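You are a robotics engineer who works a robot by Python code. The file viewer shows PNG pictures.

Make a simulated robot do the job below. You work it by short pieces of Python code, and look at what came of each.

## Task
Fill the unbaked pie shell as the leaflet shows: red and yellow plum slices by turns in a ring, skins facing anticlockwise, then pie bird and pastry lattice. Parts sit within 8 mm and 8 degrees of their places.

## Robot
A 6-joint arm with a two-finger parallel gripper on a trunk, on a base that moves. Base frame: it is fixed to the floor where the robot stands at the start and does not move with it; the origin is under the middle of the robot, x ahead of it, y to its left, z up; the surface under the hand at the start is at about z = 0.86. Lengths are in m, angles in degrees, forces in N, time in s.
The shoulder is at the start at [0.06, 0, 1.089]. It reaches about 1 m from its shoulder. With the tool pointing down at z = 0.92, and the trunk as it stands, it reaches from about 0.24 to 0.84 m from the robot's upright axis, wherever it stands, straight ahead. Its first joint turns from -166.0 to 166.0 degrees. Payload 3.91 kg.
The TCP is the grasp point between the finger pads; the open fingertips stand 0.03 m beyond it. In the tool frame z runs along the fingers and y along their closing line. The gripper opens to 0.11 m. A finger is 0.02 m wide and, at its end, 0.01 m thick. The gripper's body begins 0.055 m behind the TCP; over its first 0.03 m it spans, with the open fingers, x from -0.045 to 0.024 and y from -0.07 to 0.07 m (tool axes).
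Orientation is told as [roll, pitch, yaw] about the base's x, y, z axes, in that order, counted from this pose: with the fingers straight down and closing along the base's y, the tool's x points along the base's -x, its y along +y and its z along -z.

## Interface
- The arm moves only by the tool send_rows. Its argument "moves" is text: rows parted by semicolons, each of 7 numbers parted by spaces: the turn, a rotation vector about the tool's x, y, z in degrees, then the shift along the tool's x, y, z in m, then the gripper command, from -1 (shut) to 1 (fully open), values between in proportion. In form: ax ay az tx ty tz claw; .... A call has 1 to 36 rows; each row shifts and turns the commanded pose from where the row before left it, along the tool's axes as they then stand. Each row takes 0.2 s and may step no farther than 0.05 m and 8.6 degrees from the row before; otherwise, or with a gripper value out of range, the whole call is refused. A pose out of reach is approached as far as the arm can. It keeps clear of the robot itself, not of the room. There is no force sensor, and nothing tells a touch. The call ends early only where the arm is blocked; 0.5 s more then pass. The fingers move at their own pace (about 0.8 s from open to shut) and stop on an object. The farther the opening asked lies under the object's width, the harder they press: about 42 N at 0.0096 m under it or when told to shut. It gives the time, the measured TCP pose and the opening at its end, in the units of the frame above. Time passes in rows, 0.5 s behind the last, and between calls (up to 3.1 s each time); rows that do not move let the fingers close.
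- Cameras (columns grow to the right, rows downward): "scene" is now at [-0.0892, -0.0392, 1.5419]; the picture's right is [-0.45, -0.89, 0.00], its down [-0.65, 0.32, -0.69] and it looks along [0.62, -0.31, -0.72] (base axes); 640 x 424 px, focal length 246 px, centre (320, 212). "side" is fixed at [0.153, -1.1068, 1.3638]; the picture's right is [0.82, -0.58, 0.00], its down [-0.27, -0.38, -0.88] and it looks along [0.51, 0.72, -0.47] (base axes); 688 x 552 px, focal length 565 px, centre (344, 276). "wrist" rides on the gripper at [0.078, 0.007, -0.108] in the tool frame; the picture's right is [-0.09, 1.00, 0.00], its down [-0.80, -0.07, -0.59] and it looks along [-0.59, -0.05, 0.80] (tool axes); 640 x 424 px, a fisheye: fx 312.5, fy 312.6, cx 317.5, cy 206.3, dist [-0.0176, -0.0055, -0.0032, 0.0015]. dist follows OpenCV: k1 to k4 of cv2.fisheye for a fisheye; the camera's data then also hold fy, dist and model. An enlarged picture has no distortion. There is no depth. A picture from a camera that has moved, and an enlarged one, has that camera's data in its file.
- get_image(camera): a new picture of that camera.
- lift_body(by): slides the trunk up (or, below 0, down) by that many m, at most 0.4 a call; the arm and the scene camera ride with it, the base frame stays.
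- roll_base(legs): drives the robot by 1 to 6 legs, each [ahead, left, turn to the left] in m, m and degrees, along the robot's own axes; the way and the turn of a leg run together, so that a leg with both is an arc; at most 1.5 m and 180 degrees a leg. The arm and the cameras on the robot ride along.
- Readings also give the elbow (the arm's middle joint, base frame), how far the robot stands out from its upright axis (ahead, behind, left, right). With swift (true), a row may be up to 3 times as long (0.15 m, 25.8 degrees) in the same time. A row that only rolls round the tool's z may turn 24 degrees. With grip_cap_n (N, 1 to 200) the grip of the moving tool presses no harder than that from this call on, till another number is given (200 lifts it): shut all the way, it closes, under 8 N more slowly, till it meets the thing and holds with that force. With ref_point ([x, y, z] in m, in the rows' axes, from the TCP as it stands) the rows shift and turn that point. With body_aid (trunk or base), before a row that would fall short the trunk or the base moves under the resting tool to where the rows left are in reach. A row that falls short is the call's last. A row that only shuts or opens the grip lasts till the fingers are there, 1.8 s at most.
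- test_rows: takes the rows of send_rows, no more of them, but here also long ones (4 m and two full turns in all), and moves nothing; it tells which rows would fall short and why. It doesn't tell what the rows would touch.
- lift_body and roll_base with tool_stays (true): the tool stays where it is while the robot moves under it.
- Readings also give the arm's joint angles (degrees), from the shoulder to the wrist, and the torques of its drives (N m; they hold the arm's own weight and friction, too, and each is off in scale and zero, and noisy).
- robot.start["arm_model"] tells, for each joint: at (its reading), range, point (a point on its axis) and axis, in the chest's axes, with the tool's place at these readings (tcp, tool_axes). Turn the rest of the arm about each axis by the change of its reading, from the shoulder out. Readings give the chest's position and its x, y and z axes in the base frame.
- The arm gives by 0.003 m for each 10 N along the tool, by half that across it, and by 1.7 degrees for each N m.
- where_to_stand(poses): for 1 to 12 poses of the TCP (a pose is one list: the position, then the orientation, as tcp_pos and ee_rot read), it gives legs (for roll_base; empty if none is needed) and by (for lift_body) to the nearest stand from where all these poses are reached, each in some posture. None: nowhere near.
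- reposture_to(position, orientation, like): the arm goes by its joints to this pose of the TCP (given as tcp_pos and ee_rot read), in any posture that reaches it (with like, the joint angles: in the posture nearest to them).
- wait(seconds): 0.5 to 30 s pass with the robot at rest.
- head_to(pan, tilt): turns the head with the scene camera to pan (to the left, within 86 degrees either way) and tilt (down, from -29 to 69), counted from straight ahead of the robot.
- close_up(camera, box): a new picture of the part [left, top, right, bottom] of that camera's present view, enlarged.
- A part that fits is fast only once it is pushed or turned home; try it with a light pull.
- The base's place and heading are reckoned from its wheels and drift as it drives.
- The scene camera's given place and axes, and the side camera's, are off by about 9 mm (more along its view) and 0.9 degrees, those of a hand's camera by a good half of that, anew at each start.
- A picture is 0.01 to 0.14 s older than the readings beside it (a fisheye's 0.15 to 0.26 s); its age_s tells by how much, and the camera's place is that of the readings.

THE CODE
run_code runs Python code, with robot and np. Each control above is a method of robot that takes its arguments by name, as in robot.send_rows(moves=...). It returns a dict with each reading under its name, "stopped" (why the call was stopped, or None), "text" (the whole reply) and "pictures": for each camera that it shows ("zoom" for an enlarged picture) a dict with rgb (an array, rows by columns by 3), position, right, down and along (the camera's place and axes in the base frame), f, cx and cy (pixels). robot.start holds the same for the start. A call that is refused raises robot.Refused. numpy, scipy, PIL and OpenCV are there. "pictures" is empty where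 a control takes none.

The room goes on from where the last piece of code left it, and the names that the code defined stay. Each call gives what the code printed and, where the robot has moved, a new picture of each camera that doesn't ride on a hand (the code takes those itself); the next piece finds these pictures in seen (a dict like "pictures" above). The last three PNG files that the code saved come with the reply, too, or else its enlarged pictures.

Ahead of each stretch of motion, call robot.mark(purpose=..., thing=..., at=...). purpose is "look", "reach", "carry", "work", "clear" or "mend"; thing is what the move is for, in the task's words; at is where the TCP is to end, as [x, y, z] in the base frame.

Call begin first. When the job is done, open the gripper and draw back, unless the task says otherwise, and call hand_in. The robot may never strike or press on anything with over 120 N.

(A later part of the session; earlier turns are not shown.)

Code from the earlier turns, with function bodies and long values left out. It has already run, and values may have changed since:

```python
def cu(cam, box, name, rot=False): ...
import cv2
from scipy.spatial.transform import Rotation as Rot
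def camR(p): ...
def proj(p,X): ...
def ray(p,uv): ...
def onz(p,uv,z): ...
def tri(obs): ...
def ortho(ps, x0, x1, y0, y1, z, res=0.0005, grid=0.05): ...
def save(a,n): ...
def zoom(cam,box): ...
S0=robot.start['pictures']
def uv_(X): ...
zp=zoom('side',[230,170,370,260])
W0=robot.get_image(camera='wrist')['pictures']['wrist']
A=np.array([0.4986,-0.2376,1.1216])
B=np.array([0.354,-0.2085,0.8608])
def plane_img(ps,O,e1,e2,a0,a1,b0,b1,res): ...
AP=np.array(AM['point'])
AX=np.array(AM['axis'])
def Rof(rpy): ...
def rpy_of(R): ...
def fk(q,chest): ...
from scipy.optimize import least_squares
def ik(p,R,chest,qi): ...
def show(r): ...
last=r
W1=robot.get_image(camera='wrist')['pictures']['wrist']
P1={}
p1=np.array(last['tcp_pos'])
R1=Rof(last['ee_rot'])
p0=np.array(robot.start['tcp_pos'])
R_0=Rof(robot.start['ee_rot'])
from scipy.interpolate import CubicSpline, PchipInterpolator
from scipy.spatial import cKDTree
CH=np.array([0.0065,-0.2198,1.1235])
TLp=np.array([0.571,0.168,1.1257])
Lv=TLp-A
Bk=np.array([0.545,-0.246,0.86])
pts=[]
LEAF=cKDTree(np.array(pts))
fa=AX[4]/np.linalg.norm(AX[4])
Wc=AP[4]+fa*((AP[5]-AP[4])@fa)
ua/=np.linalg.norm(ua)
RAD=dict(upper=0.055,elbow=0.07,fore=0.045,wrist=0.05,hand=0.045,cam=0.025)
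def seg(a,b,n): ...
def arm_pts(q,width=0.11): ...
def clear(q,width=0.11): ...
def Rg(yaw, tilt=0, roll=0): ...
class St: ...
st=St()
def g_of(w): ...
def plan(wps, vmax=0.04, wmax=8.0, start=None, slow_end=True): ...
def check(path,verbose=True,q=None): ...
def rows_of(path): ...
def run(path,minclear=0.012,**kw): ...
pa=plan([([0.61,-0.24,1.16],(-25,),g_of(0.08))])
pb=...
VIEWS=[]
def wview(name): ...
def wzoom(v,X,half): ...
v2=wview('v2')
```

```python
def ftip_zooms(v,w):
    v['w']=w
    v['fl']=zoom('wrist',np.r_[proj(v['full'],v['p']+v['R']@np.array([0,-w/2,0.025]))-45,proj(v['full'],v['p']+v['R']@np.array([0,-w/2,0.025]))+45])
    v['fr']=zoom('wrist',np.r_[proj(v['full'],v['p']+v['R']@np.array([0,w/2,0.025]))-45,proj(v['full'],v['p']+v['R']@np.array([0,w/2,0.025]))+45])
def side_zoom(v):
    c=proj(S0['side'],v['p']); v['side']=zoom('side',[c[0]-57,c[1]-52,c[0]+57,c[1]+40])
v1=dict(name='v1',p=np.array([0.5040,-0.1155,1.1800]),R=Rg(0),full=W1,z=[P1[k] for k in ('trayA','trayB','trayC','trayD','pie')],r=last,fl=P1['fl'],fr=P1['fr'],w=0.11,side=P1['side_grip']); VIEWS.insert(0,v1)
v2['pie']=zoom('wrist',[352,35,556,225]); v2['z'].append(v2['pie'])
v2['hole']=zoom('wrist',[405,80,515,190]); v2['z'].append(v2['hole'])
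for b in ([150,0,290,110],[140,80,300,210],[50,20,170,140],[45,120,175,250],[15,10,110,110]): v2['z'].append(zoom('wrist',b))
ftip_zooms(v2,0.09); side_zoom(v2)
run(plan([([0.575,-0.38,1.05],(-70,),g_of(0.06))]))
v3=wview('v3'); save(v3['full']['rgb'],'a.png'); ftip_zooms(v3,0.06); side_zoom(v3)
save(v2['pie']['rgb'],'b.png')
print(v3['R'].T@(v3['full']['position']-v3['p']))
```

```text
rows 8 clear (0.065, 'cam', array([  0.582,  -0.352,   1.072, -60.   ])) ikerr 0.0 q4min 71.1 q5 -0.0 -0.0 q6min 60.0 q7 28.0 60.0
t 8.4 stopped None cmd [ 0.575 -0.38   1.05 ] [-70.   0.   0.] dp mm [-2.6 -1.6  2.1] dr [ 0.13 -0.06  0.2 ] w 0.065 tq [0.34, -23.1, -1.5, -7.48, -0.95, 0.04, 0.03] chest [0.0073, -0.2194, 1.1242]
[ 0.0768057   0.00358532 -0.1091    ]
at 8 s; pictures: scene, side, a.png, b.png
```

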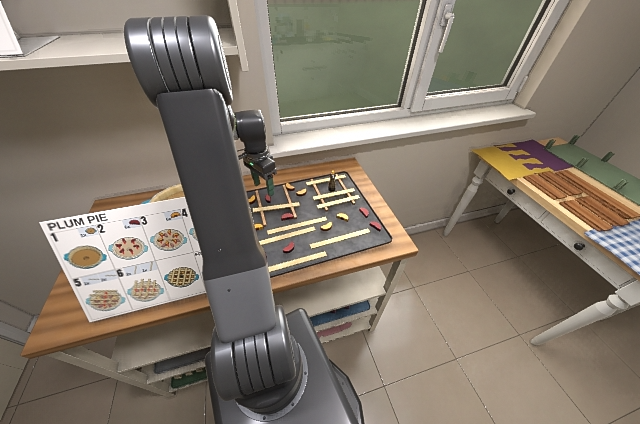

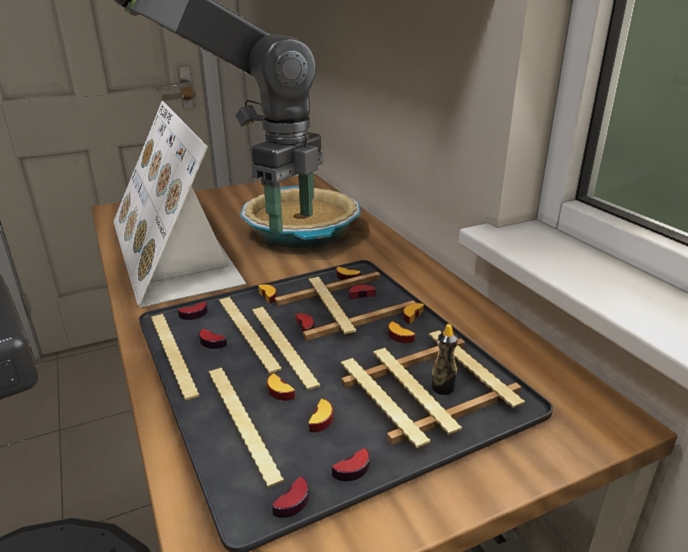

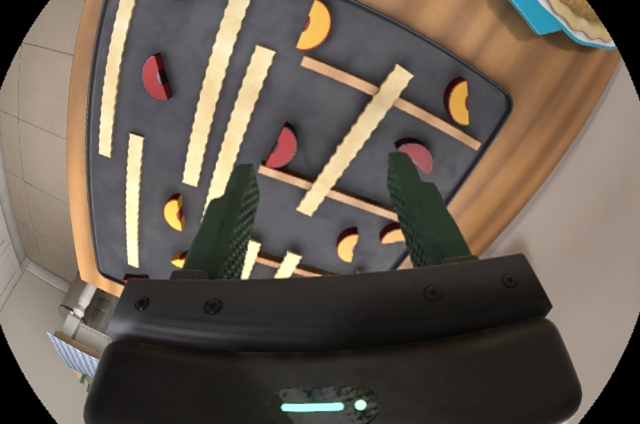

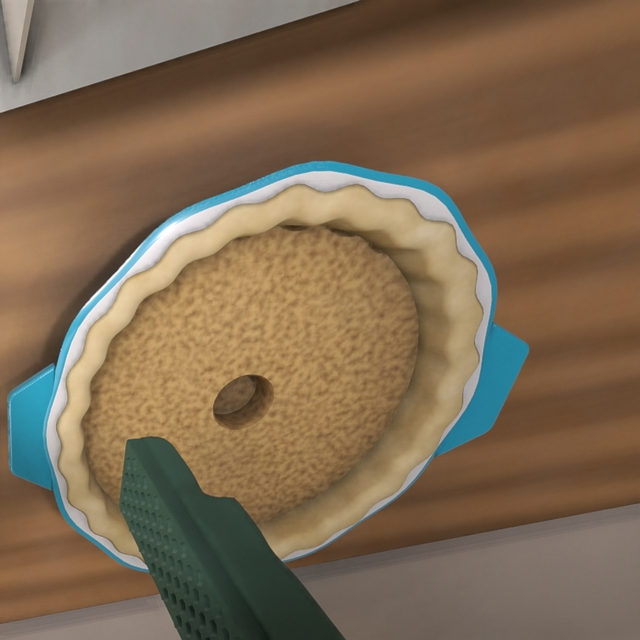

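```python
for b in ([230,30,420,220],[90,0,250,130],[100,110,260,275],[390,60,520,190],[300,180,420,280],[500,0,620,60],[270,0,370,80]): v3['z'].append(zoom('wrist',b))
v3['arm']=zoom('side',[100,0,340,190]); save(v3['arm']['rgb'],'b.png')
_plan=plan
def plan(wps,g=None,**kw):
    # the grip changes in one step at the start of the path (small steps make the fingers hunt)
    gg=st.g if g is None else g
    P=_plan([(w[0],w[1],gg) for w in wps],**kw); P[:,6]=gg; return P
run(plan([([0.556,-0.425,0.985],(-94,)),([0.553,-0.434,0.945],(-98,))],g=g_of(0.044)))
v4=wview('v4'); save(v4['full']['rgb'],'a.png'); ftip_zooms(v4,0.044); side_zoom(v4)
print(v4['R'].T@(v4['full']['position']-v4['p']))
```

```text
rows 6 clear (0.073, 'cam', array([  0.572,  -0.387,   1.046, -73.915])) ikerr 0.0 q4min 79.8 q5 -0.0 -0.0 q6min 46.0 q7 63.0 81.0
t 10.1 stopped None cmd [ 0.553 -0.434  0.945] [-98.   0.   0.] dp mm [-1.8 -2.3  0.8] dr [0.01 0.1  0.  ] w 0.0443 tq [0.62, -24.31, -1.6, -6.88, -0.79, -0.05, -0.04] chest [0.0082, -0.2196, 1.1241]
[ 0.07604189  0.00648008 -0.1095    ]
at 10 s; pictures: scene, side, b.png, a.png
```

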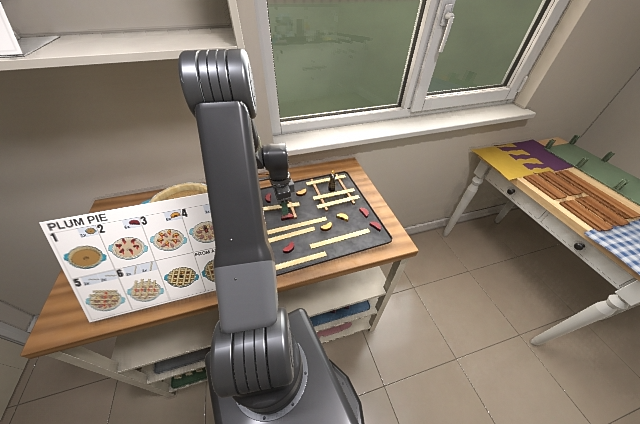

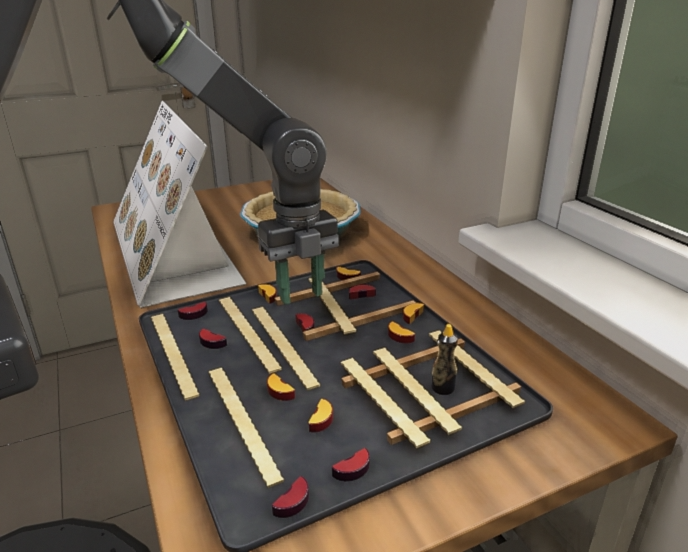

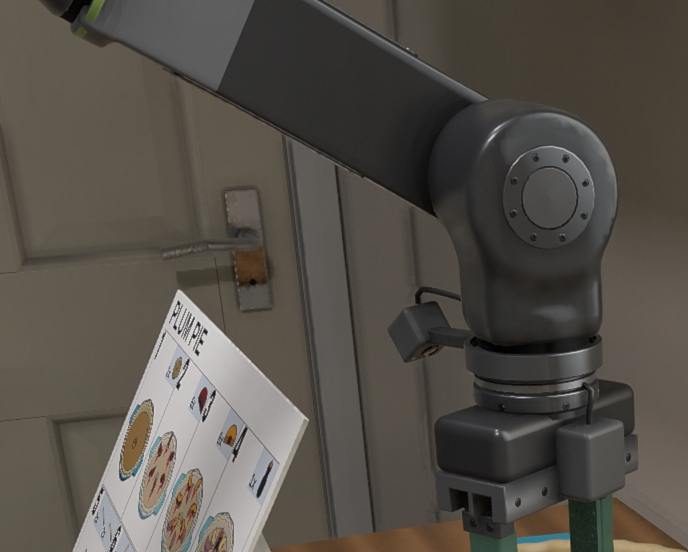

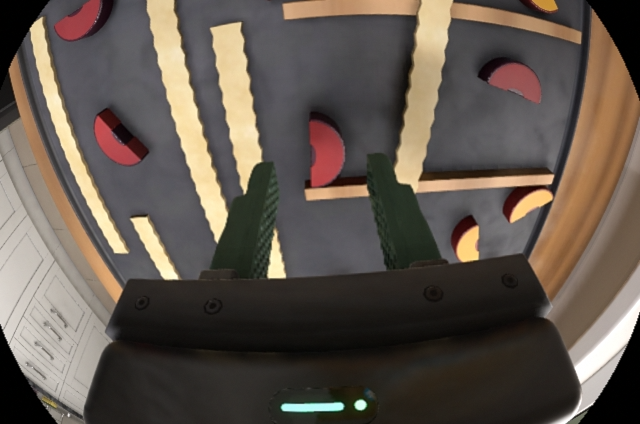

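```python
for b in ([250,80,400,220],[140,0,290,140],[60,70,200,200],[380,0,560,130],[270,0,420,100],[420,140,570,265]): v4['z'].append(zoom('wrist',b))
v4['arm']=zoom('side',[90,0,340,200])
# mount as reported (averaged)
MT=np.array([0.078,0.007,-0.108]); 
MR=np.mean([v['R'].T@camR(v['full']).T for v in VIEWS],axis=0); u_,_,vt=np.linalg.svd(MR); MR=u_@vt
print(MR, [np.degrees(Rot.from_matrix((v['R'].T@camR(v['full']).T)@MR.T).as_rotvec()).round(2) for v in VIEWS])
CAL=np.zeros(6)
def wcam(v,p,cal=None,dpose=None):
    cal=CAL if cal is None else cal
    Rt,pt=v['R'],v['p']
    d=v.get('d') if dpose is None else dpose
    if d is not None: Rt=Rot.from_rotvec(d[3:]).as_matrix()@Rt; pt=pt+d[:3]
    Rc=Rt@Rot.from_rotvec(cal[3:]).as_matrix()@MR
    rel=camR(v['full'])@camR(p).T
    if np.abs(rel-np.eye(3)).max()>2e-3: Rc=Rc@rel
    o=dict(p); o['position']=pt+Rt@(MT+cal[:3]); o['right'],o['down'],o['along']=Rc.T; return o
def wall(v): return [wcam(v,p) for p in [v['full']]+sorted(v['z'],key=lambda p:p['f'])]
ims=[ortho(wall(v),0.42,0.76,-0.56,-0.26,0.867,0.0006) for v in (v2,v3,v4)]
save(np.hstack(ims),'a.png')
def enh(im):
    g=cv2.cvtColor(im,cv2.COLOR_RGB2GRAY).astype(np.float32); g=np.log(g+5); h=cv2.GaussianBlur(g,(0,0),1.5)-cv2.GaussianBlur(g,(0,0),12); return np.clip(128+h*1500,0,255).astype(np.uint8)
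save(np.hstack([enh(i) for i in ims]),'b.png')
save(np.vstack([np.hstack([v['fl']['rgb'],v['fr']['rgb']]) for v in (v2,v4)]),'c.png')
```

```text
[[-8.79745316e-02 -8.00918408e-01 -5.92275431e-01]
 [ 9.96122505e-01 -7.11293223e-02 -5.17742685e-02]
 [-6.61185304e-04 -5.94533703e-01  8.04070419e-01]] [array([0.08, 0.07, 0.01]), array([-0.02, -0.14, -0.19]), array([-0.21,  0.08,  0.06]), array([ 0.15, -0.01,  0.13])]
at 10 s; pictures: a.png, b.png, c.png
```

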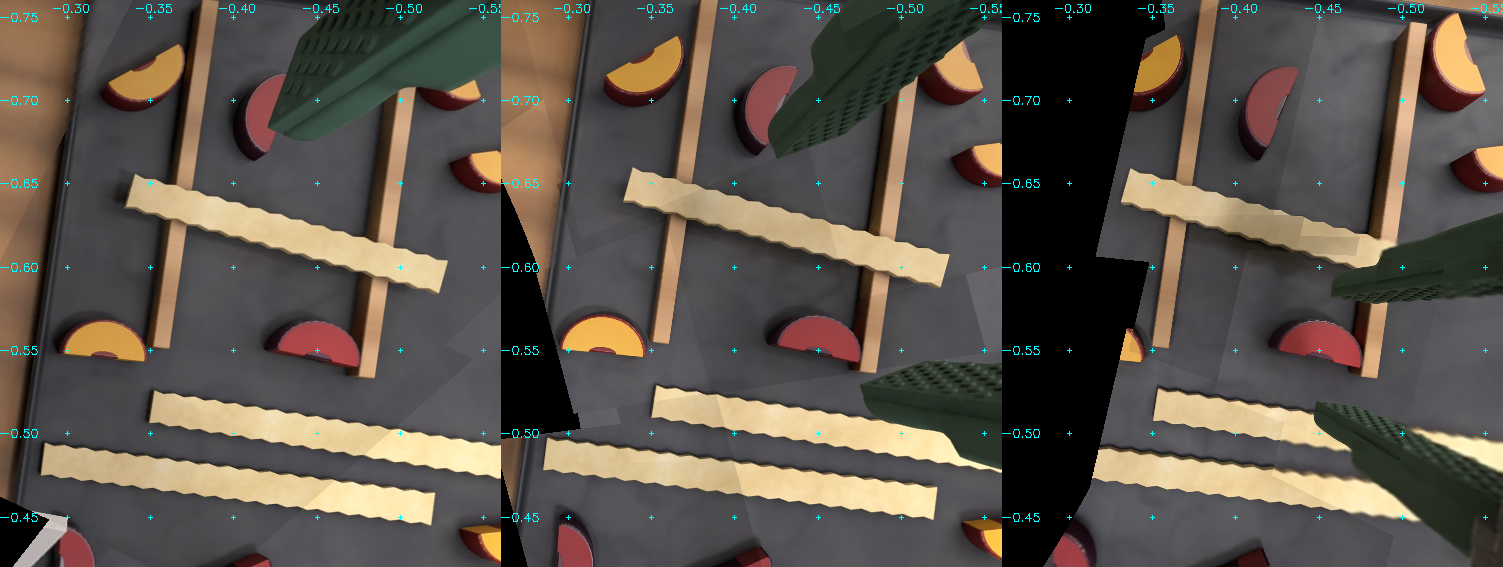

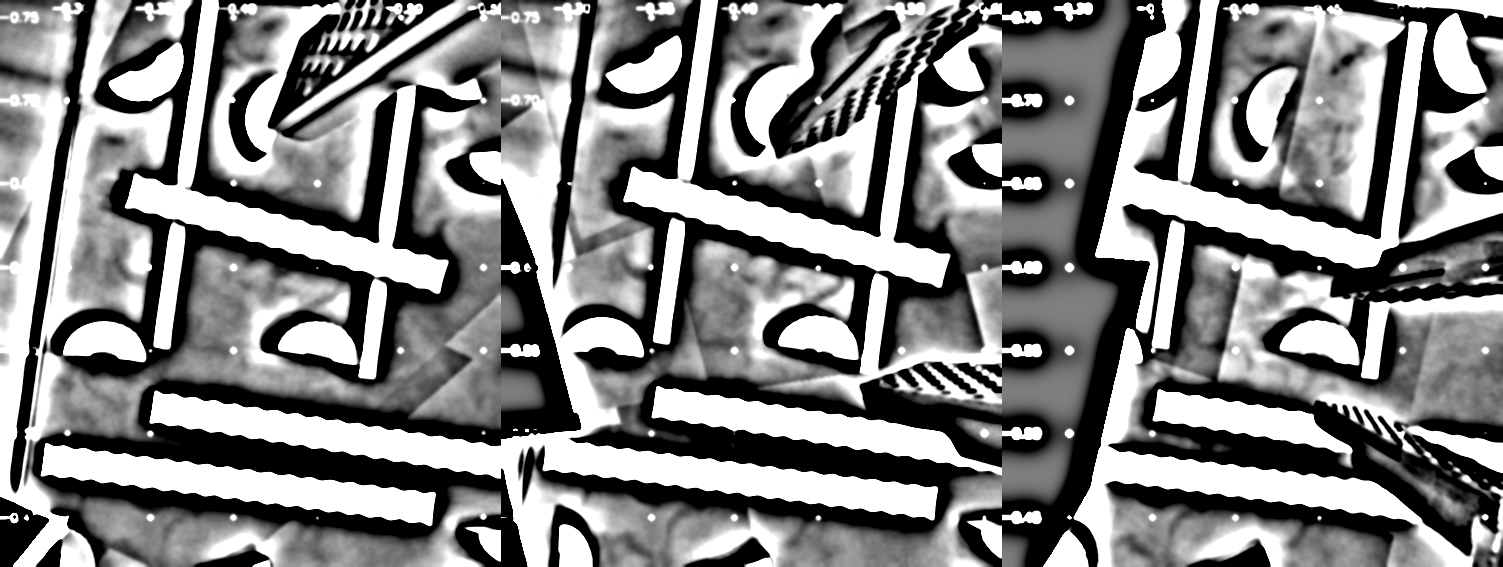

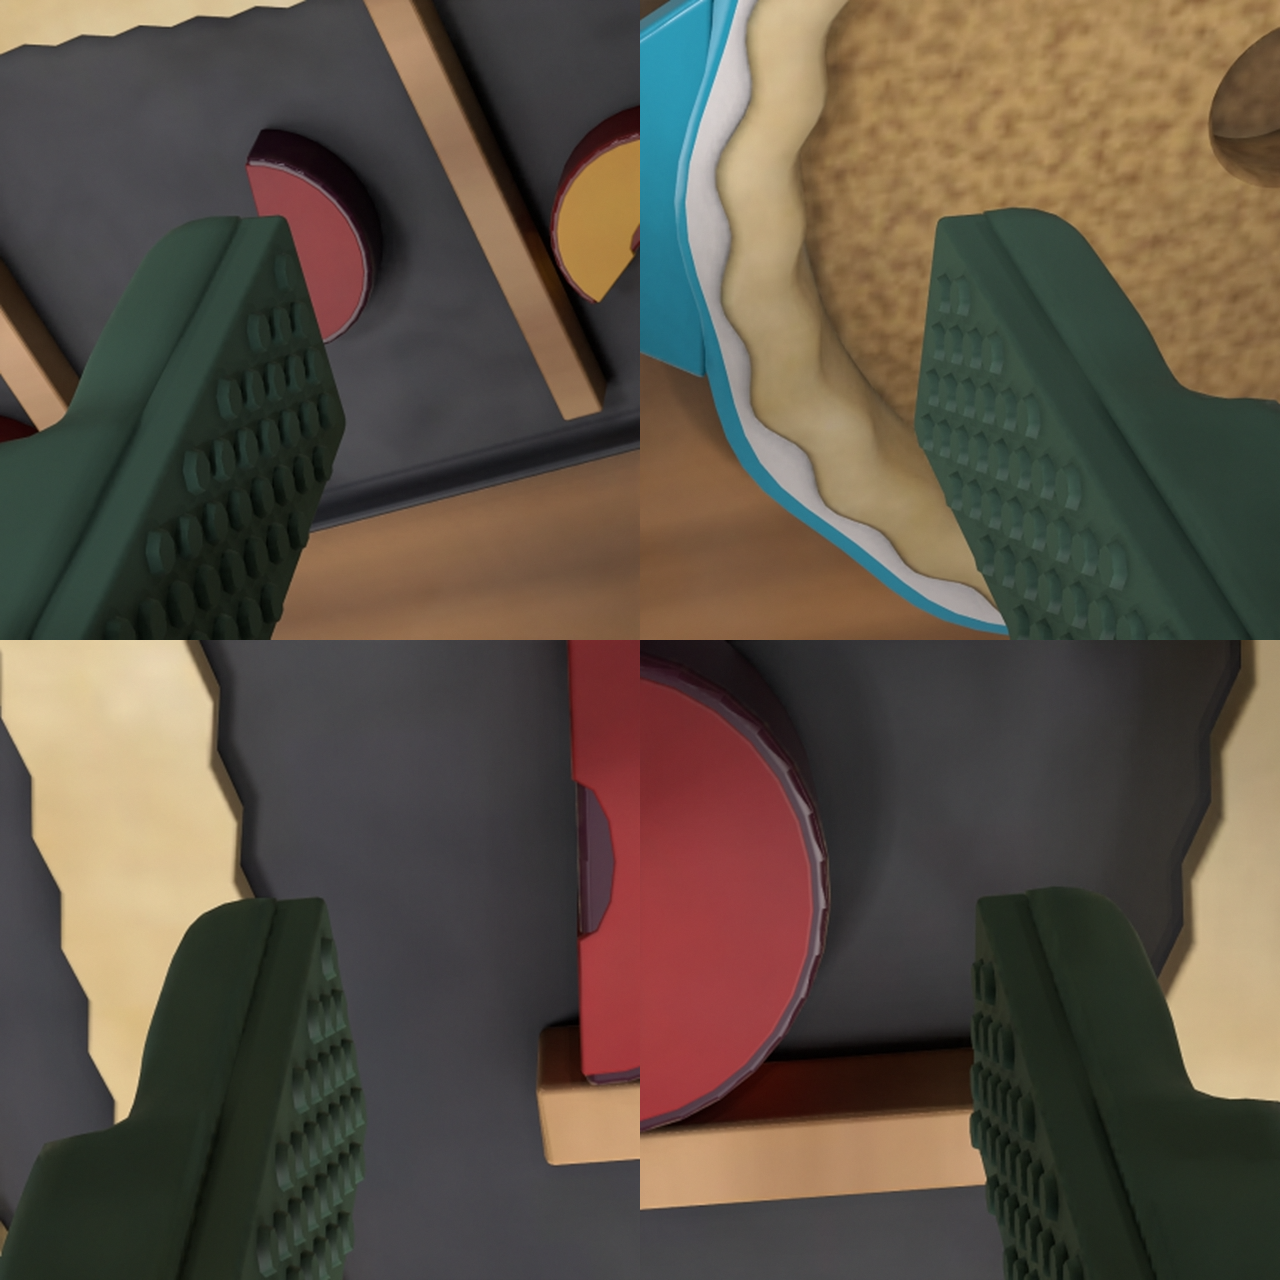

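```python
FO=[(v1,0.1099,'fl',1,(415,148)),(v1,0.1099,'fl',-1,(470,318)),(v1,0.1099,'fr',1,(123,162)),(v1,0.1099,'fr',-1,(98,325)),
    (v2,0.0899,'fl',1,(286,217)),(v2,0.0899,'fl',-1,(345,424)),(v2,0.0899,'fr',1,(299,218)),(v2,0.0899,'fr',-1,(276,430)),
    (v4,0.0442,'fl',1,(324,259)),(v4,0.0442,'fl',-1,(364,485)),(v4,0.0442,'fr',1,(339,258))]
def fres(cal,fg):
    out=[]
    for v,w,k,sx,o in FO:
        c=wcam(v,v[k],cal,np.zeros(6)); X=v['p']+v['R']@np.array([sx*(0.01+fg[0]),(-1 if k=='fl' else 1)*(w/2+fg[1]),0.03+fg[2]])
        out.append((proj(c,X)-o)/3.0)
    return np.r_[np.ravel(out),fg/np.array([0.0006,0.0005,0.0004])]
s=least_squares(lambda x: np.r_[fres(x[:6],x[6:]),x[:3]/0.004,x[3:6]/0.007],np.zeros(9),x_scale=1e-3)
print((s.x[:3]*1000).round(2),np.degrees(s.x[3:6]).round(2),(s.x[6:]*1000).round(2),s.fun.round(1))
CAL=s.x[:6].copy()
ims=[ortho(wall(v),0.42,0.76,-0.56,-0.26,0.867,0.0006) for v in (v2,v3,v4)]
save(np.hstack(ims),'a.png')
save(np.vstack([ortho(wall(v3),0.535,0.58,-0.36,-0.27,0.88,0.0001,0.01),ortho(wall(v4),0.53,0.575,-0.49,-0.40,0.88,0.0001,0.01)[:,:900]]),'b.png')
save(ortho(wall(v3),0.43,0.53,-0.54,-0.27,0.868,0.0002,0.02),'c.png')
```

```text
[ 0.73 -2.75  4.2 ] [-0.18  0.16  0.01] [-0.44  0.67 -0.04] [-0.5 -0.1  0.5  0.1  0.4 -0.3  0.1  1.  -0.3  0.1  0.5  0.3 -0.1  0.1
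 -0.2 -0.3 -0.4  0.   0.6 -1.1 -0.4  0.2 -0.7  1.3 -0.1  0.2 -0.7  1.1
 -0.5  0.4  0. ]
at 10 s; pictures: a.png, b.png, c.png
```

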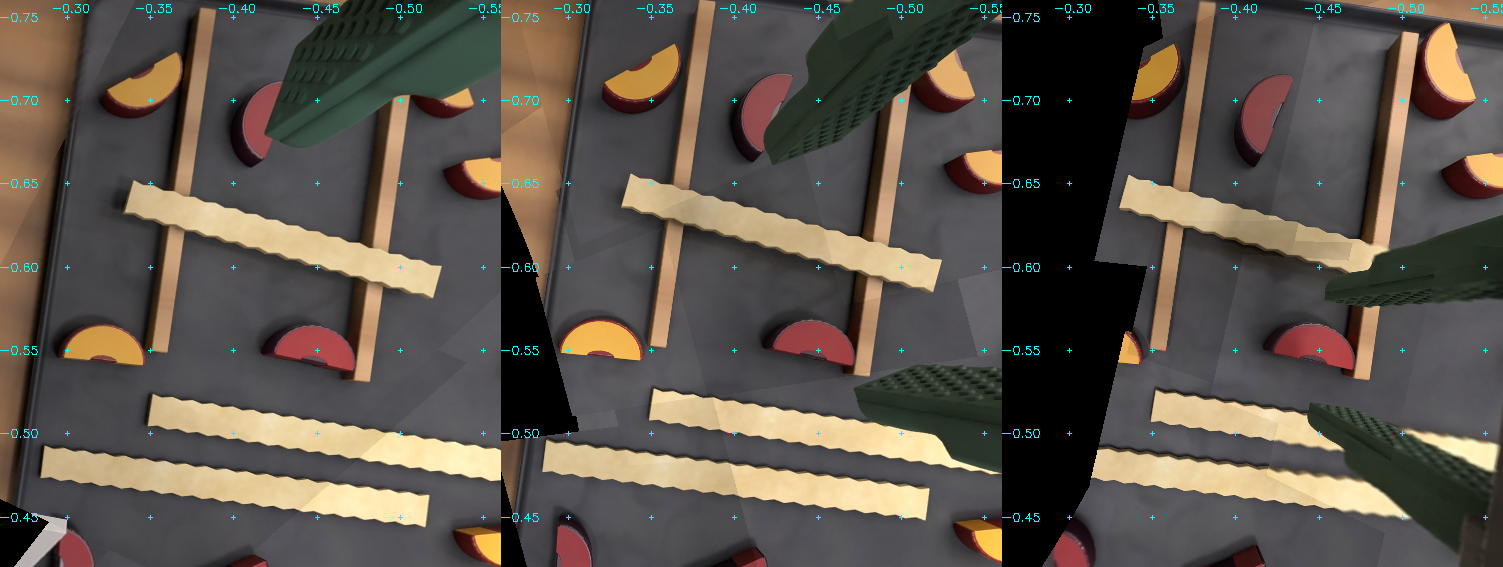

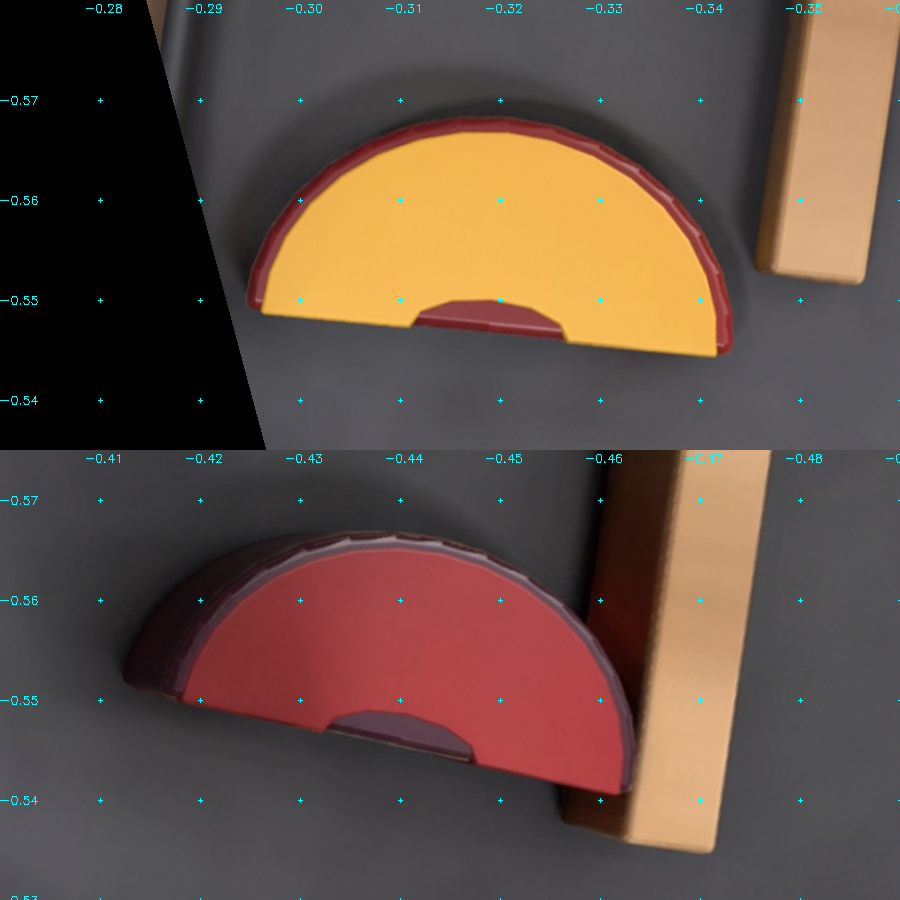

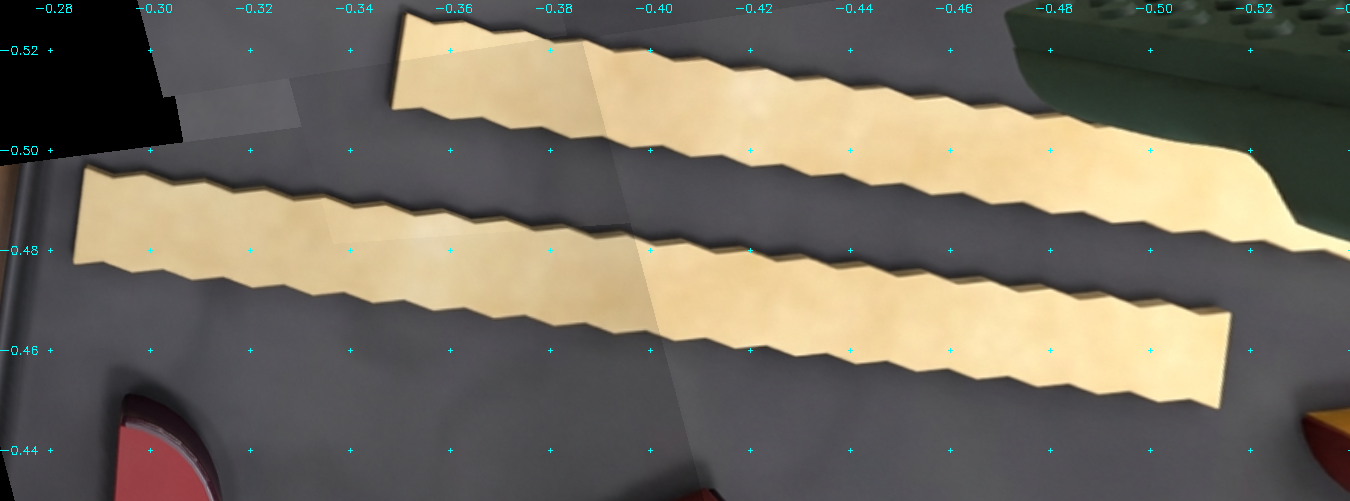

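```python
from scipy.ndimage import map_coordinates, gaussian_filter1d
# slice frame: x toward the skin, origin in the middle of the bounding box; y along the chord
SW=0.0216
def slice_model():
    Rf=0.0229; cx=-SW/2-0.0027
    a=np.radians(np.linspace(-78,78,40)); P=np.c_[cx+Rf*np.cos(a),Rf*np.sin(a)]; N=np.c_[np.cos(a),np.sin(a)]
    y=np.r_[np.linspace(-0.0215,-0.009,10),np.linspace(0.009,0.0215,10)]
    return np.r_[P,np.c_[np.full(20,-SW/2),y]],np.r_[N,np.tile([-1.,0],(20,1))]
def strip_model(L,n):
    # x across, y along
    per=L/n; P=[];N=[]
    for s in (-1,1):
        for i in range(2*n):
            y=-L/2+(i+0.5)*per/2; sl=(-1 if i%2==0 else 1)*0.0013/(per/2)
            nn=np.array([s,-sl]); P.append([s*0.00905,y]); N.append(nn/np.linalg.norm(nn))
        for x in np.linspace(-0.008,0.008,10): P.append([x,s*L/2]); N.append([0,s])
    return np.array(P),np.array(N)
MOD={'R':slice_model(),'Y':slice_model(),'L':strip_model(0.230,19),'S':strip_model(0.184,15)}
def chan(p,kind):
    key='_c'+('s' if kind in 'LS' else kind); src=p['rgb']
    ck=(id(src),key)
    if ck not in _CC:
        f=src.astype(np.float32)
        c={'R':f[...,0]-0.5*f[...,1]-0.2*f[...,2],'Y':0.5*f[...,0]+f[...,1]-0.8*f[...,2]}.get(kind,(f[...,0]+f[...,1])/2)
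        _CC[ck]=(src,c)
    return _CC[ck][1]
_CC={}
def T2(pose,z):
    T=np.eye(4); T[:3,:3]=Rot.from_euler('z',pose[2],degrees=True).as_matrix(); T[:3,3]=[pose[0],pose[1],z]; return T
def to3(T,P): return np.c_[P.reshape(-1,2),np.zeros(P.size//2)].reshape(P.shape[:-1]+(3,))@T[:3,:3].T+T[:3,3]
def edges(cams,kind,T,rng=0.002,mod=None,minstep=12):
    P,N=mod or MOD[kind]; s=np.arange(-rng-0.0006,rng+0.00061,0.0001)
    X=to3(T,P[:,None]+N[:,None]*s[None,:,None]); out=[]; done=np.zeros(len(P),bool)
    for ci in np.argsort([-c['f'] for c in cams]):
        c=cams[ci]; uv=proj(c,X); h,w=c['rgb'].shape[:2]
        ok=((uv[...,0]>2)&(uv[...,0]<w-2)&(uv[...,1]>2)&(uv[...,1]<h-2)&((X-c['position'])@c['along']>0)).all(1)&~done
        if not ok.any(): continue
        done|=ok; idx=np.where(ok)[0]; co=[uv[ok][...,1]-0.5,uv[ok][...,0]-0.5]
        I=map_coordinates(chan(c,kind),co,order=1); G=-gaussian_filter1d(I,2.0,axis=1,order=1)
        rgb=np.stack([map_coordinates(c['rgb'][...,k],co,order=1).astype(float) for k in range(3)],-1)
        for a,i in enumerate(idx):
            g=G[a]; j=6+np.argmax(g[6:-6])
            # prefer the innermost strong edge
            for jj in range(6,j):
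                if g[jj]>=g[jj-1] and g[jj]>g[jj+1] and g[jj]>0.5*g[j]: j=jj;break
            if j<=6 or j>=len(s)-7 or I[a,j-6]-I[a,j+6]<minstep: continue
            o=rgb[a,j+6]
            if o[1]>o[0]*1.12+2: continue   # a finger hides the edge
            d=0.5*(g[j-1]-g[j+1])/min(g[j-1]-2*g[j]+g[j+1],-1e-9); sj=s[j]+np.clip(d,-.5,.5)*0.0001
            out.append((ci,i,*proj(c,to3(T,(P[i]+N[i]*sj)[None]))[0]))
    return np.array(out).reshape(-1,4)
def eres(cams,E,kind,T,mod=None,scale=1.0):
    P,N=mod or MOD[kind]; out=np.zeros(len(E))
    for ci in np.unique(E[:,0]).astype(int):
        m=E[:,0]==ci; c=cams[ci]; d=ray(c,E[m,2:])@T[:3,:3]; o=(c['position']-T[:3,3])@T[:3,:3]
        Q=(o+d*(-o[2]/d[:,2])[:,None])[:,:2]; i=E[m,1].astype(int); out[m]=((Q-P[i]*scale)*N[i]).sum(1)
    return out
def coarse(cams,kind,pose,z,rxy=0.012,rth=12,base=None):
    P,N=MOD[kind]; res=0.0003; H=np.abs(P).max()+rxy+0.006; g=np.arange(-H,H,res)
    Tb=np.eye(4) if base is None else base
    X=to3(Tb@T2(pose,z),np.stack(np.meshgrid(g,g,indexing='ij'),-1)); I=np.full(X.shape[:2],np.nan,np.float32)
    for c in sorted(cams,key=lambda c:c['f']):
        uv=proj(c,X).astype(np.float32); h,w=c['rgb'].shape[:2]
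        ok=(uv[...,0]>1)&(uv[...,0]<w-1)&(uv[...,1]>1)&(uv[...,1]<h-1)&((X-c['position'])@c['along']>0)
        if ok.any(): I[ok]=cv2.remap(chan(c,kind),uv[...,0]-.5,uv[...,1]-.5,cv2.INTER_LINEAR)[ok]
    I=cv2.GaussianBlur(np.nan_to_num(I),(0,0),1.2); best=(-1e9,)
    d=np.arange(-rxy,rxy+1e-6,0.0005); D=np.stack(np.meshgrid(d,d,indexing='ij'),-1).reshape(-1,1,2)
    for t in np.arange(-rth,rth+.01,1.5 if kind in 'RY' else 0.3):
        c_,s_=np.cos(np.radians(t)),np.sin(np.radians(t)); M=np.array([[c_,s_],[-s_,c_]])
        a=np.round(((P-N*0.0007)@M+D+H)/res).astype(int).clip(0,len(g)-1); b=np.round(((P+N*0.0007)@M+D+H)/res).astype(int).clip(0,len(g)-1)
        df=I[a[...,0],a[...,1]]-I[b[...,0],b[...,1]]; sc=(np.sign(df)*np.sqrt(np.abs(df))).mean(1); k=sc.argmax()
        if sc[k]>best[0]: best=(sc[k],D[k,0],t)
    xy=to3(T2(pose,z),best[1][None])[0]
    return np.array([xy[0],xy[1],pose[2]+best[2]]),best[0]
def fit(cams,kind,pose,z,rxy=0.012,rth=12,base=None):
    Tb=np.eye(4) if base is None else base
    pose,sc=coarse(cams,kind,pose,z,rxy,rth,base) if rxy else (np.array(pose,float),0)
    for rng in (0.0015,0.001):
        E=edges(cams,kind,Tb@T2(pose,z),rng)
        if len(E)<12: return pose,E,9,sc
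        s=least_squares(lambda x:np.r_[eres(cams,E,kind,Tb@T2(x,z))*1000,(x-pose)*[30,30,0.01]],pose,loss='soft_l1',f_scale=0.15,x_scale=[1e-3,1e-3,1]); pose=s.x
    return pose,E,float(np.median(np.abs(s.fun[:-3]))),sc
OBJ={'R1':[0.423,-0.302,-92],'R2':[0.412,-0.388,208],'R3':[0.683,-0.408,72],'R4':[0.555,-0.44,-11],'R5':[0.433,-0.727,-90],'R6':[0.357,-0.723,-72],
 'Y1':[0.557,-0.319,-5],'Y2':[0.707,-0.342,212],'Y3':[0.712,-0.51,108],'Y4':[0.655,-0.545,186],'Y5':[0.437,-0.553,186],'Y6':[0.453,-0.633,-55],
 'L1':[0.356,-0.383,-8],'L2':[0.372,-0.578,-8],'L3':[0.473,-0.399,-7.3],'L4':[0.5,-0.463,-8.8],
 'S1':[0.613,-0.42,-15.5],'S2':[0.531,-0.66,-7],'S3':[0.58,-0.667,-9.5],'S4':[0.678,-0.678,-8.5]}
ZT={'R':0.881,'Y':0.881,'L':0.869,'S':0.880}
FITS={}
for v in (v1,v2,v3,v4):
    cams=wall(v)
    for n,o in OBJ.items():
        uv=proj(cams[0],np.r_[o[:2],0.87])
        if not(10<uv[0]<630 and 0<uv[1]<270): continue
        pose,E,err,sc=fit(cams,n[0],o,ZT[n[0]],rth=9 if n[0] in 'RY' else 1.5)
        FITS[v['name'],n]=(pose,E,err,sc); print(v['name'],n,(pose*[1000,1000,1]).round(1),len(E),round(err,2),round(sc,1))
```

```text
v1 R1 [ 421.  -305.3  -94.1] 60 0.25 7.5
v1 R2 [ 408.  -397.4  203.4] 60 0.24 8.2
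v1 R3 [ 685.8 -412.4   68.2] 54 0.1 6.2
v1 R4 [ 553.  -445.1  -11.7] 60 0.41 6.8
v1 R5 [ 434.7 -731.3  -89.6] 51 0.18 6.7
v1 Y1 [ 5.683e+02 -3.212e+02  3.000e-01] 14 0.33 1.5
v1 Y2 [ 706.6 -356.4  203. ] 0 9 0.9
v1 Y3 [ 710.6 -517.   109.7] 48 0.11 9.0
v1 Y4 [ 651.1 -553.6  187.1] 57 0.38 9.7
v1 Y5 [ 433.9 -559.5  186.2] 60 0.37 10.5
v1 Y6 [ 453.9 -641.   -53.3] 60 0.4 10.0
v1 L1 [ 352.  -387.5   -8.2] 91 0.19 11.3
v1 L2 [ 369.6 -581.2   -7.8] 85 0.15 10.4
v1 L3 [ 468.5 -403.3   -7.1] 75 0.15 9.1
v1 L4 [ 496.2 -467.1   -8.8] 84 0.19 10.0
v1 S1 [ 614.2 -426.4  -15.4] 44 0.12 5.8
v1 S2 [ 530.  -667.4   -7. ] 70 0.29 9.3
v1 S3 [ 579.7 -672.2   -9.3] 70 0.18 9.1
v1 S4 [ 678.7 -686.1   -8.4] 69 0.2 8.6
v2 R2 [ 408.4 -394.7  203.3] 60 0.34 7.7
v2 R3 [ 685.9 -409.8   68.2] 45 0.15 5.1
v2 R4 [ 553.3 -442.   -12.1] 60 0.19 7.1
v2 R5 [ 434.6 -729.1  -89.7] 59 0.43 7.4
v2 R6 [ 355.5 -728.4  -70.8] 45 0.36 6.0
v2 Y1 [ 554.2 -318.8   -5.6] 60 0.23 9.7
v2 Y2 [ 701.8 -345.3  208.6] 60 0.17 9.2
v2 Y3 [ 708.8 -513.9  112.4] 19 0.12 3.4
v2 Y4 [ 651.2 -550.9  187.2] 60 0.26 10.1
v2 Y5 [ 433.8 -556.9  185.9] 60 0.35 10.3
v2 Y6 [ 453.6 -638.3  -53.2] 59 0.34 10.3
v2 L2 [ 368.6 -578.2   -8. ] 86 0.26 10.1
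v2 L3 [ 468.8 -399.3   -7.3] 92 0.17 10.5
v2 L4 [ 496.3 -462.8   -9. ] 88 0.17 10.9
v2 S1 [ 614.4 -421.7  -15.6] 70 0.11 9.4
v2 S2 [ 529.3 -662.    -7.2] 70 0.2 9.7
v2 S3 [ 578.7 -668.9   -9.4] 70 0.23 9.5
v2 S4 [ 677.4 -682.5   -8.6] 70 0.15 9.0
v3 R2 [ 412.9 -395.1  203.3] 60 0.29 7.3
v3 R3 [ 689.1 -410.3   67.8] 52 0.23 5.8
v3 R4 [ 556.9 -442.3  -12. ] 60 0.18 7.0
v3 Y1 [ 557.4 -319.8   -5.5] 60 0.14 11.9
v3 Y2 [ 704.6 -346.2  208.9] 60 0.13 10.3
v3 Y3 [ 712.7 -515.   109.4] 30 0.05 5.4
v3 Y4 [ 654.8 -551.2  187.4] 60 0.13 10.7
v3 Y5 [ 438.4 -556.1  186. ] 60 0.27 10.8
v3 Y6 [ 457.4 -638.1  -55.1] 21 0.1 4.2
v3 L1 [ 356.6 -385.1   -8.4] 79 0.08 9.1
v3 L2 [ 373.5 -578.2   -7.9] 96 0.15 10.7
v3 L3 [ 472.7 -399.9   -7.2] 96 0.08 11.7
v3 L4 [ 500.1 -463.2   -9. ] 74 0.05 9.4
v3 S1 [ 617.5 -422.5  -15.5] 80 0.12 9.9
v4 R1 [ 427.4 -305.6  -93.6] 47 0.14 6.1
v4 R2 [ 414.4 -395.1  203.4] 60 0.12 8.2
v4 R3 [ 685.5 -410.6   68.1] 60 0.11 6.6
v4 R4 [ 555.8 -441.7  -12.1] 60 0.1 8.3
v4 Y3 [ 708.4 -512.2  109.5] 60 0.15 10.6
v4 Y4 [ 651.3 -547.8  187.4] 49 0.16 9.6
v4 L1 [ 358.1 -384.3   -8.1] 79 0.22 8.3
v4 L3 [ 474.2 -388.    -7.2] 59 0.14 6.6
v4 L4 [ 499.6 -463.9   -8.8] 53 0.13 6.3
v4 S1 [ 615.2 -423.   -15.7] 57 0.09 7.2
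at 10 s; pictures: none, as the robot has not moved
```

```python
bad={('v1','Y1'),('v1','Y2'),('v2','Y3'),('v3','Y6'),('v4','L3'),('v3','Y3')}
VD={v['name']:v for v in VIEWS}
OBS=[(k[0],k[1],f[1]) for k,f in FITS.items() if k not in bad and len(f[1])>=40]
names=sorted({o[1] for o in OBS}); vn=[v['name'] for v in VIEWS]
def plist(v): return [v['full']]+sorted(v['z'],key=lambda p:p['f'])
def unpack(x):
    return x[:6],x[6:9],x[9:12],x[12:15],x[15:15+6*len(vn)].reshape(-1,6),x[15+6*len(vn):].reshape(-1,3)
def ba_res(x):
    cal,fg,zs,sc,D,O=unpack(x); out=[fres(cal,fg),cal[:3]/0.004,cal[3:]/0.007,(sc-1)/0.03]
    C={n:[wcam(VD[n],p,cal,D[i]) for p in plist(VD[n])] for i,n in enumerate(vn)}
    for i,n in enumerate(vn): out+= [D[i,:3]/(0.003 if n=='v1' else 0.0006),D[i,3:]/0.0015]
    for a,n,E in OBS:
        k={'R':0,'Y':0,'L':1,'S':2}[n[0]]
        out.append(eres(C[a],E,n[0],T2(O[names.index(n)],zs[k]),scale=sc[k])/0.0005)
    return np.concatenate(out)
O0=np.array([np.median([FITS[a,n][0] for a,m,_ in OBS if m==n],axis=0) for n in names])
x0=np.r_[CAL,0,0,0,0.881,0.869,0.880,1,1,1,np.zeros(6*len(vn)),O0.ravel()]
import time; t0=time.time()
s=least_squares(ba_res,x0,loss='soft_l1',f_scale=1.0,x_scale='jac',max_nfev=15)
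cal,fg,zs,sc,D,O=unpack(s.x); print(time.time()-t0)
print((cal[:3]*1000).round(2),np.degrees(cal[3:]).round(2),(fg*1000).round(2),zs.round(4),sc.round(4))
print(np.c_[D[:,:3]*1000,np.degrees(D[:,3:])].round(2)); print(np.median(np.abs(s.fun))*0.5, s.fun[:25].round(1))
cov=np.linalg.inv(s.jac.T@s.jac); print((np.sqrt(np.diag(cov))[:15]*1000).round(2))
for n,o in zip(names,O): print(n,(o*[1000,1000,1]).round(1))
```

```text
9.301674842834473
[ 1.16 -3.24  4.06] [-0.32  0.06 -0.09] [-0.41  0.76 -0.03] [0.8776 0.8669 0.8791] [1.031  1.0072 1.0086]
[[ 1.96  2.52 -1.2  -0.03 -0.02 -0.07]
 [ 0.19 -0.4  -0.46  0.05 -0.28  0.1 ]
 [-0.85 -0.18 -0.22  0.23  0.1  -0.03]
 [ 0.64  0.91  1.7  -0.01  0.01  0.04]]
0.09517989619541026 [-0.4 -0.3  0.5  0.   0.3 -0.2 -0.1  1.1 -0.2  0.   0.5  0.3 -0.   0.3
 -0.3 -0.3 -0.4  0.   0.5 -1.1  0.1  0.3 -0.7  1.5 -0.1]
[0.45 0.25 0.82 0.98 1.16 1.97 0.11 0.23 0.4  2.15 2.21 2.15 6.12 5.93
 5.99]
L1 [ 354.5 -385.2   -8.2]
L2 [ 372.1 -579.2   -7.8]
L3 [ 471.3 -400.1   -7.1]
L4 [ 499.  -463.9   -8.8]
R1 [ 423.6 -303.4  -93.8]
R2 [ 410.5 -395.7  203.5]
R3 [ 690.  -411.1   68.1]
R4 [ 556.2 -443.5  -12. ]
R5 [ 438.3 -730.5  -89.7]
R6 [ 359.6 -729.2  -71.1]
S1 [ 616.9 -422.3  -15.5]
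S2 [ 532.6 -662.2   -7. ]
S3 [ 582.  -669.2   -9.3]
S4 [ 681.  -683.2   -8.5]
Y1 [ 556.6 -319.5   -5.4]
Y2 [ 705.8 -346.1  208.9]
Y3 [ 714.3 -516.3  109.6]
Y4 [ 655.2 -553.2  187.5]
Y5 [ 436.6 -558.3  186.2]
Y6 [ 456.7 -639.9  -53.3]
at 10 s; pictures: none, as the robot has not moved
```

```python
CAL=cal.copy()
for i,n in enumerate(vn): VD[n]['d']=D[i].copy()
for n,o in zip(names,O): OBJ[n]=list(o)
ZT.update(R=0.8772,Y=0.8772,L=0.8669,S=0.879)
def grip(w,cap=None,extra=0):
    g=-1.0 if w is None else g_of(w)
    kw={} if cap is None else dict(grip_cap_n=cap)
    r=robot.send_rows(moves='; '.join(['0 0 0 0 0 0 %.4f'%g]*(1+extra)),**kw); st.g=g; st.r=r
    print('grip t',r['t'],r['stopped'],'w',r['gripper_width'],'dp',((np.array(r['tcp_pos'])-st.p)*1000).round(1),'tq',r['joint torques']); return r
run(plan([([0.5556,-0.4440,0.915],(-102,)),([0.5556,-0.4440,0.8955],(-102,))],vmax=0.025))
grip(None,cap=10)
v5=wview('v5'); z=wzoom(v5,st.p+np.array([0,0,-0.02]),70); save(z['rgb'],'a.png')
c=proj(S0['side'],st.p+np.array([0,0,-0.02])); save(zoom('side',[c[0]-57,c[1]-46,c[0]+57,c[1]+46])['rgb'],'b.png')
```

```text
rows 4 clear (0.091, 'fore', array([   0.556,   -0.444,    0.896, -102.   ])) ikerr 0.0 q4min 81.5 q5 -0.0 -0.0 q6min 42.0 q7 83.0 84.0
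t 11.3 stopped None cmd [ 0.5556 -0.444   0.8955] [-102.    0.    0.] dp mm [-1.2 -1.3  2. ] dr [-0.1   0.02  0.1 ] w 0.0443 tq [0.45, -26.05, -1.73, -6.08, -0.69, 0.0, -0.04] chest [0.0082, -0.2196, 1.1241]
grip t 13.4 None w 0.0215 dp [-1.4 -1.1  1.8] tq [0.49, -26.14, -1.73, -5.94, -0.72, 0.1, 0.12]
at 13 s; pictures: scene, side, a.png, b.png
```

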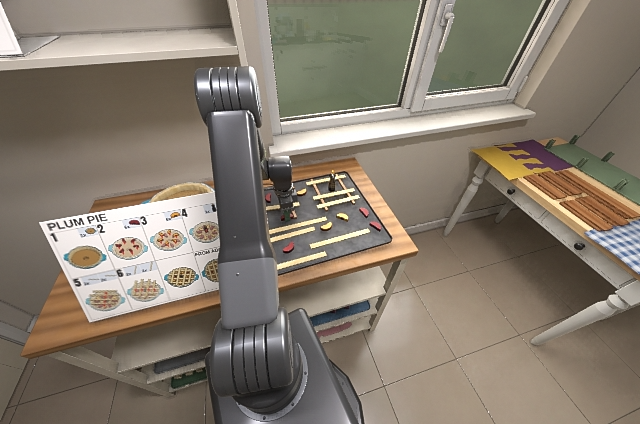

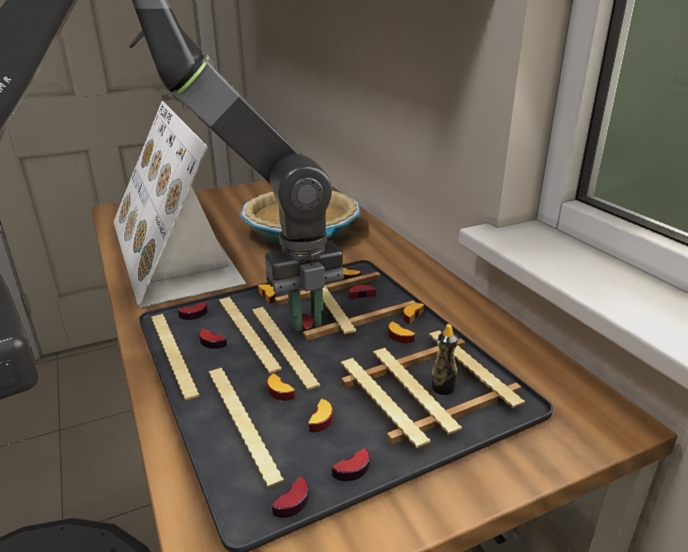

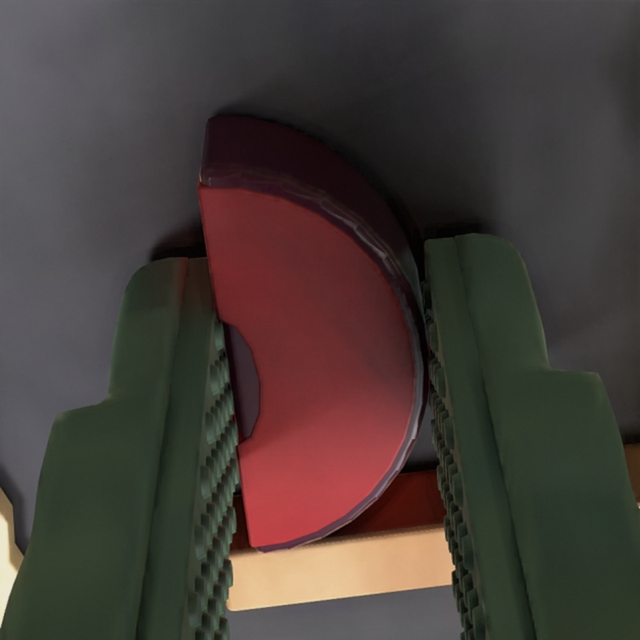

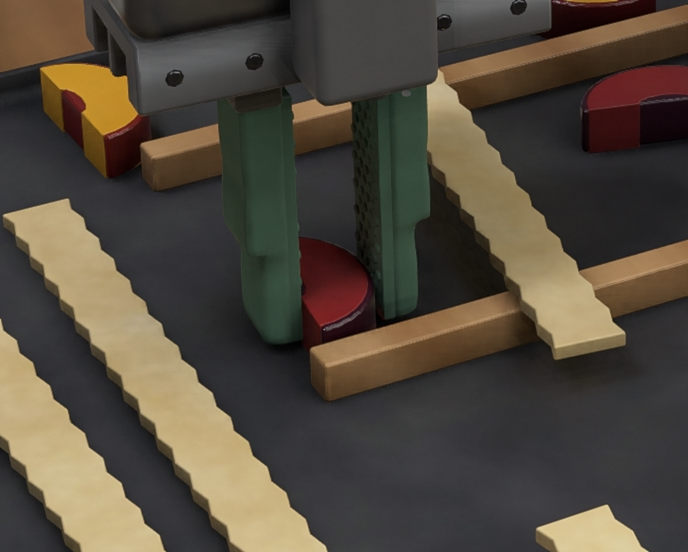

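```python
print('in hand',fit(wall(v5),'R',[0.5556,-0.444,-12],0.8757,rxy=0.005,rth=6)[::2])
def gray_ortho(cams,c,h,z,res): return cv2.cvtColor(ortho(cams,c[0]-h,c[0]+h,c[1]-h,c[1]+h,z,res,0),cv2.COLOR_RGB2GRAY).astype(np.float32)
def hp(g): return cv2.GaussianBlur(g,(0,0),1)-cv2.GaussianBlur(g,(0,0),8)
def match(ca,cb,X,h=0.015,m=0.01,res=0.0003):
    a=hp(gray_ortho(ca,X,h+m,X[2],res)); b=hp(gray_ortho(cb,X,h+m,X[2],res)); k=int(m/res)
    r=cv2.matchTemplate(b,a[k:-k,k:-k],cv2.TM_CCOEFF_NORMED); i,j=np.unravel_index(r.argmax(),r.shape)
    if not(0<i<r.shape[0]-1 and 0<j<r.shape[1]-1): return None,0
    di=0.5*(r[i-1,j]-r[i+1,j])/(r[i-1,j]-2*r[i,j]+r[i+1,j]); dj=0.5*(r[i,j-1]-r[i,j+1])/(r[i,j-1]-2*r[i,j]+r[i,j+1])
    return X+np.array([-(i+di-k)*res,-(j+dj-k)*res,0]),r.max()
c1=[wcam(v1,P1['pie'])]; c2=[wcam(v2,v2['pie']),wcam(v2,v2['hole'])]
for dx,dy in ((0,0.05),(0.05,0.03),(-0.03,0.03),(-0.03,-0.03),(0.05,-0.01),(0.02,0.07)):
    X=np.array([0.765+dx,-0.095+dy,0.892]); Y,sc_=match(c1,c2,X)
    if Y is not None: print(round(sc_,2),(Y-X).round(4),tri([(c1[0],proj(c1[0],X)),(c2[0],proj(c2[0],Y))]))
save(np.hstack([ortho(c,0.61,0.92,-0.26,0.07,0.892,0.0005,0.05) for c in (c1,c2)]),'a.png')
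```

```text
in hand (array([  0.55529408,  -0.44494457, -11.44348304]), 0.3215561739130591)
0.99 [-0.0001  0.0003  0.    ] (array([ 0.76435324, -0.04509017,  0.8928472 ]), [np.float64(7.75048744740632e-05), np.float64(7.75048744739792e-05)])
0.99 [-0.0001  0.0003  0.    ] (array([ 0.81419062, -0.06506166,  0.8928979 ]), [np.float64(6.830380001610006e-05), np.float64(6.830380001601528e-05)])
0.99 [-0.0001  0.0004  0.    ] (array([ 0.73436878, -0.06505496,  0.89289909]), [np.float64(7.431103406929097e-05), np.float64(7.431103406923177e-05)])
0.99 [-0.0001  0.0003  0.    ] (array([ 0.73437695, -0.12492384,  0.89287917]), [np.float64(6.93120578397037e-05), np.float64(6.931205783963185e-05)])
0.96 [-0.0001  0.0003  0.    ] (array([ 0.81407907, -0.10498342,  0.89298655]), [np.float64(4.977756868173242e-05), np.float64(4.977756868192791e-05)])
0.99 [-0.0001  0.0004  0.    ] (array([ 0.78426858, -0.02514397,  0.89289312]), [np.float64(7.500920746984094e-05), np.float64(7.500920746991827e-05)])
at 13 s; pictures: a.png
```

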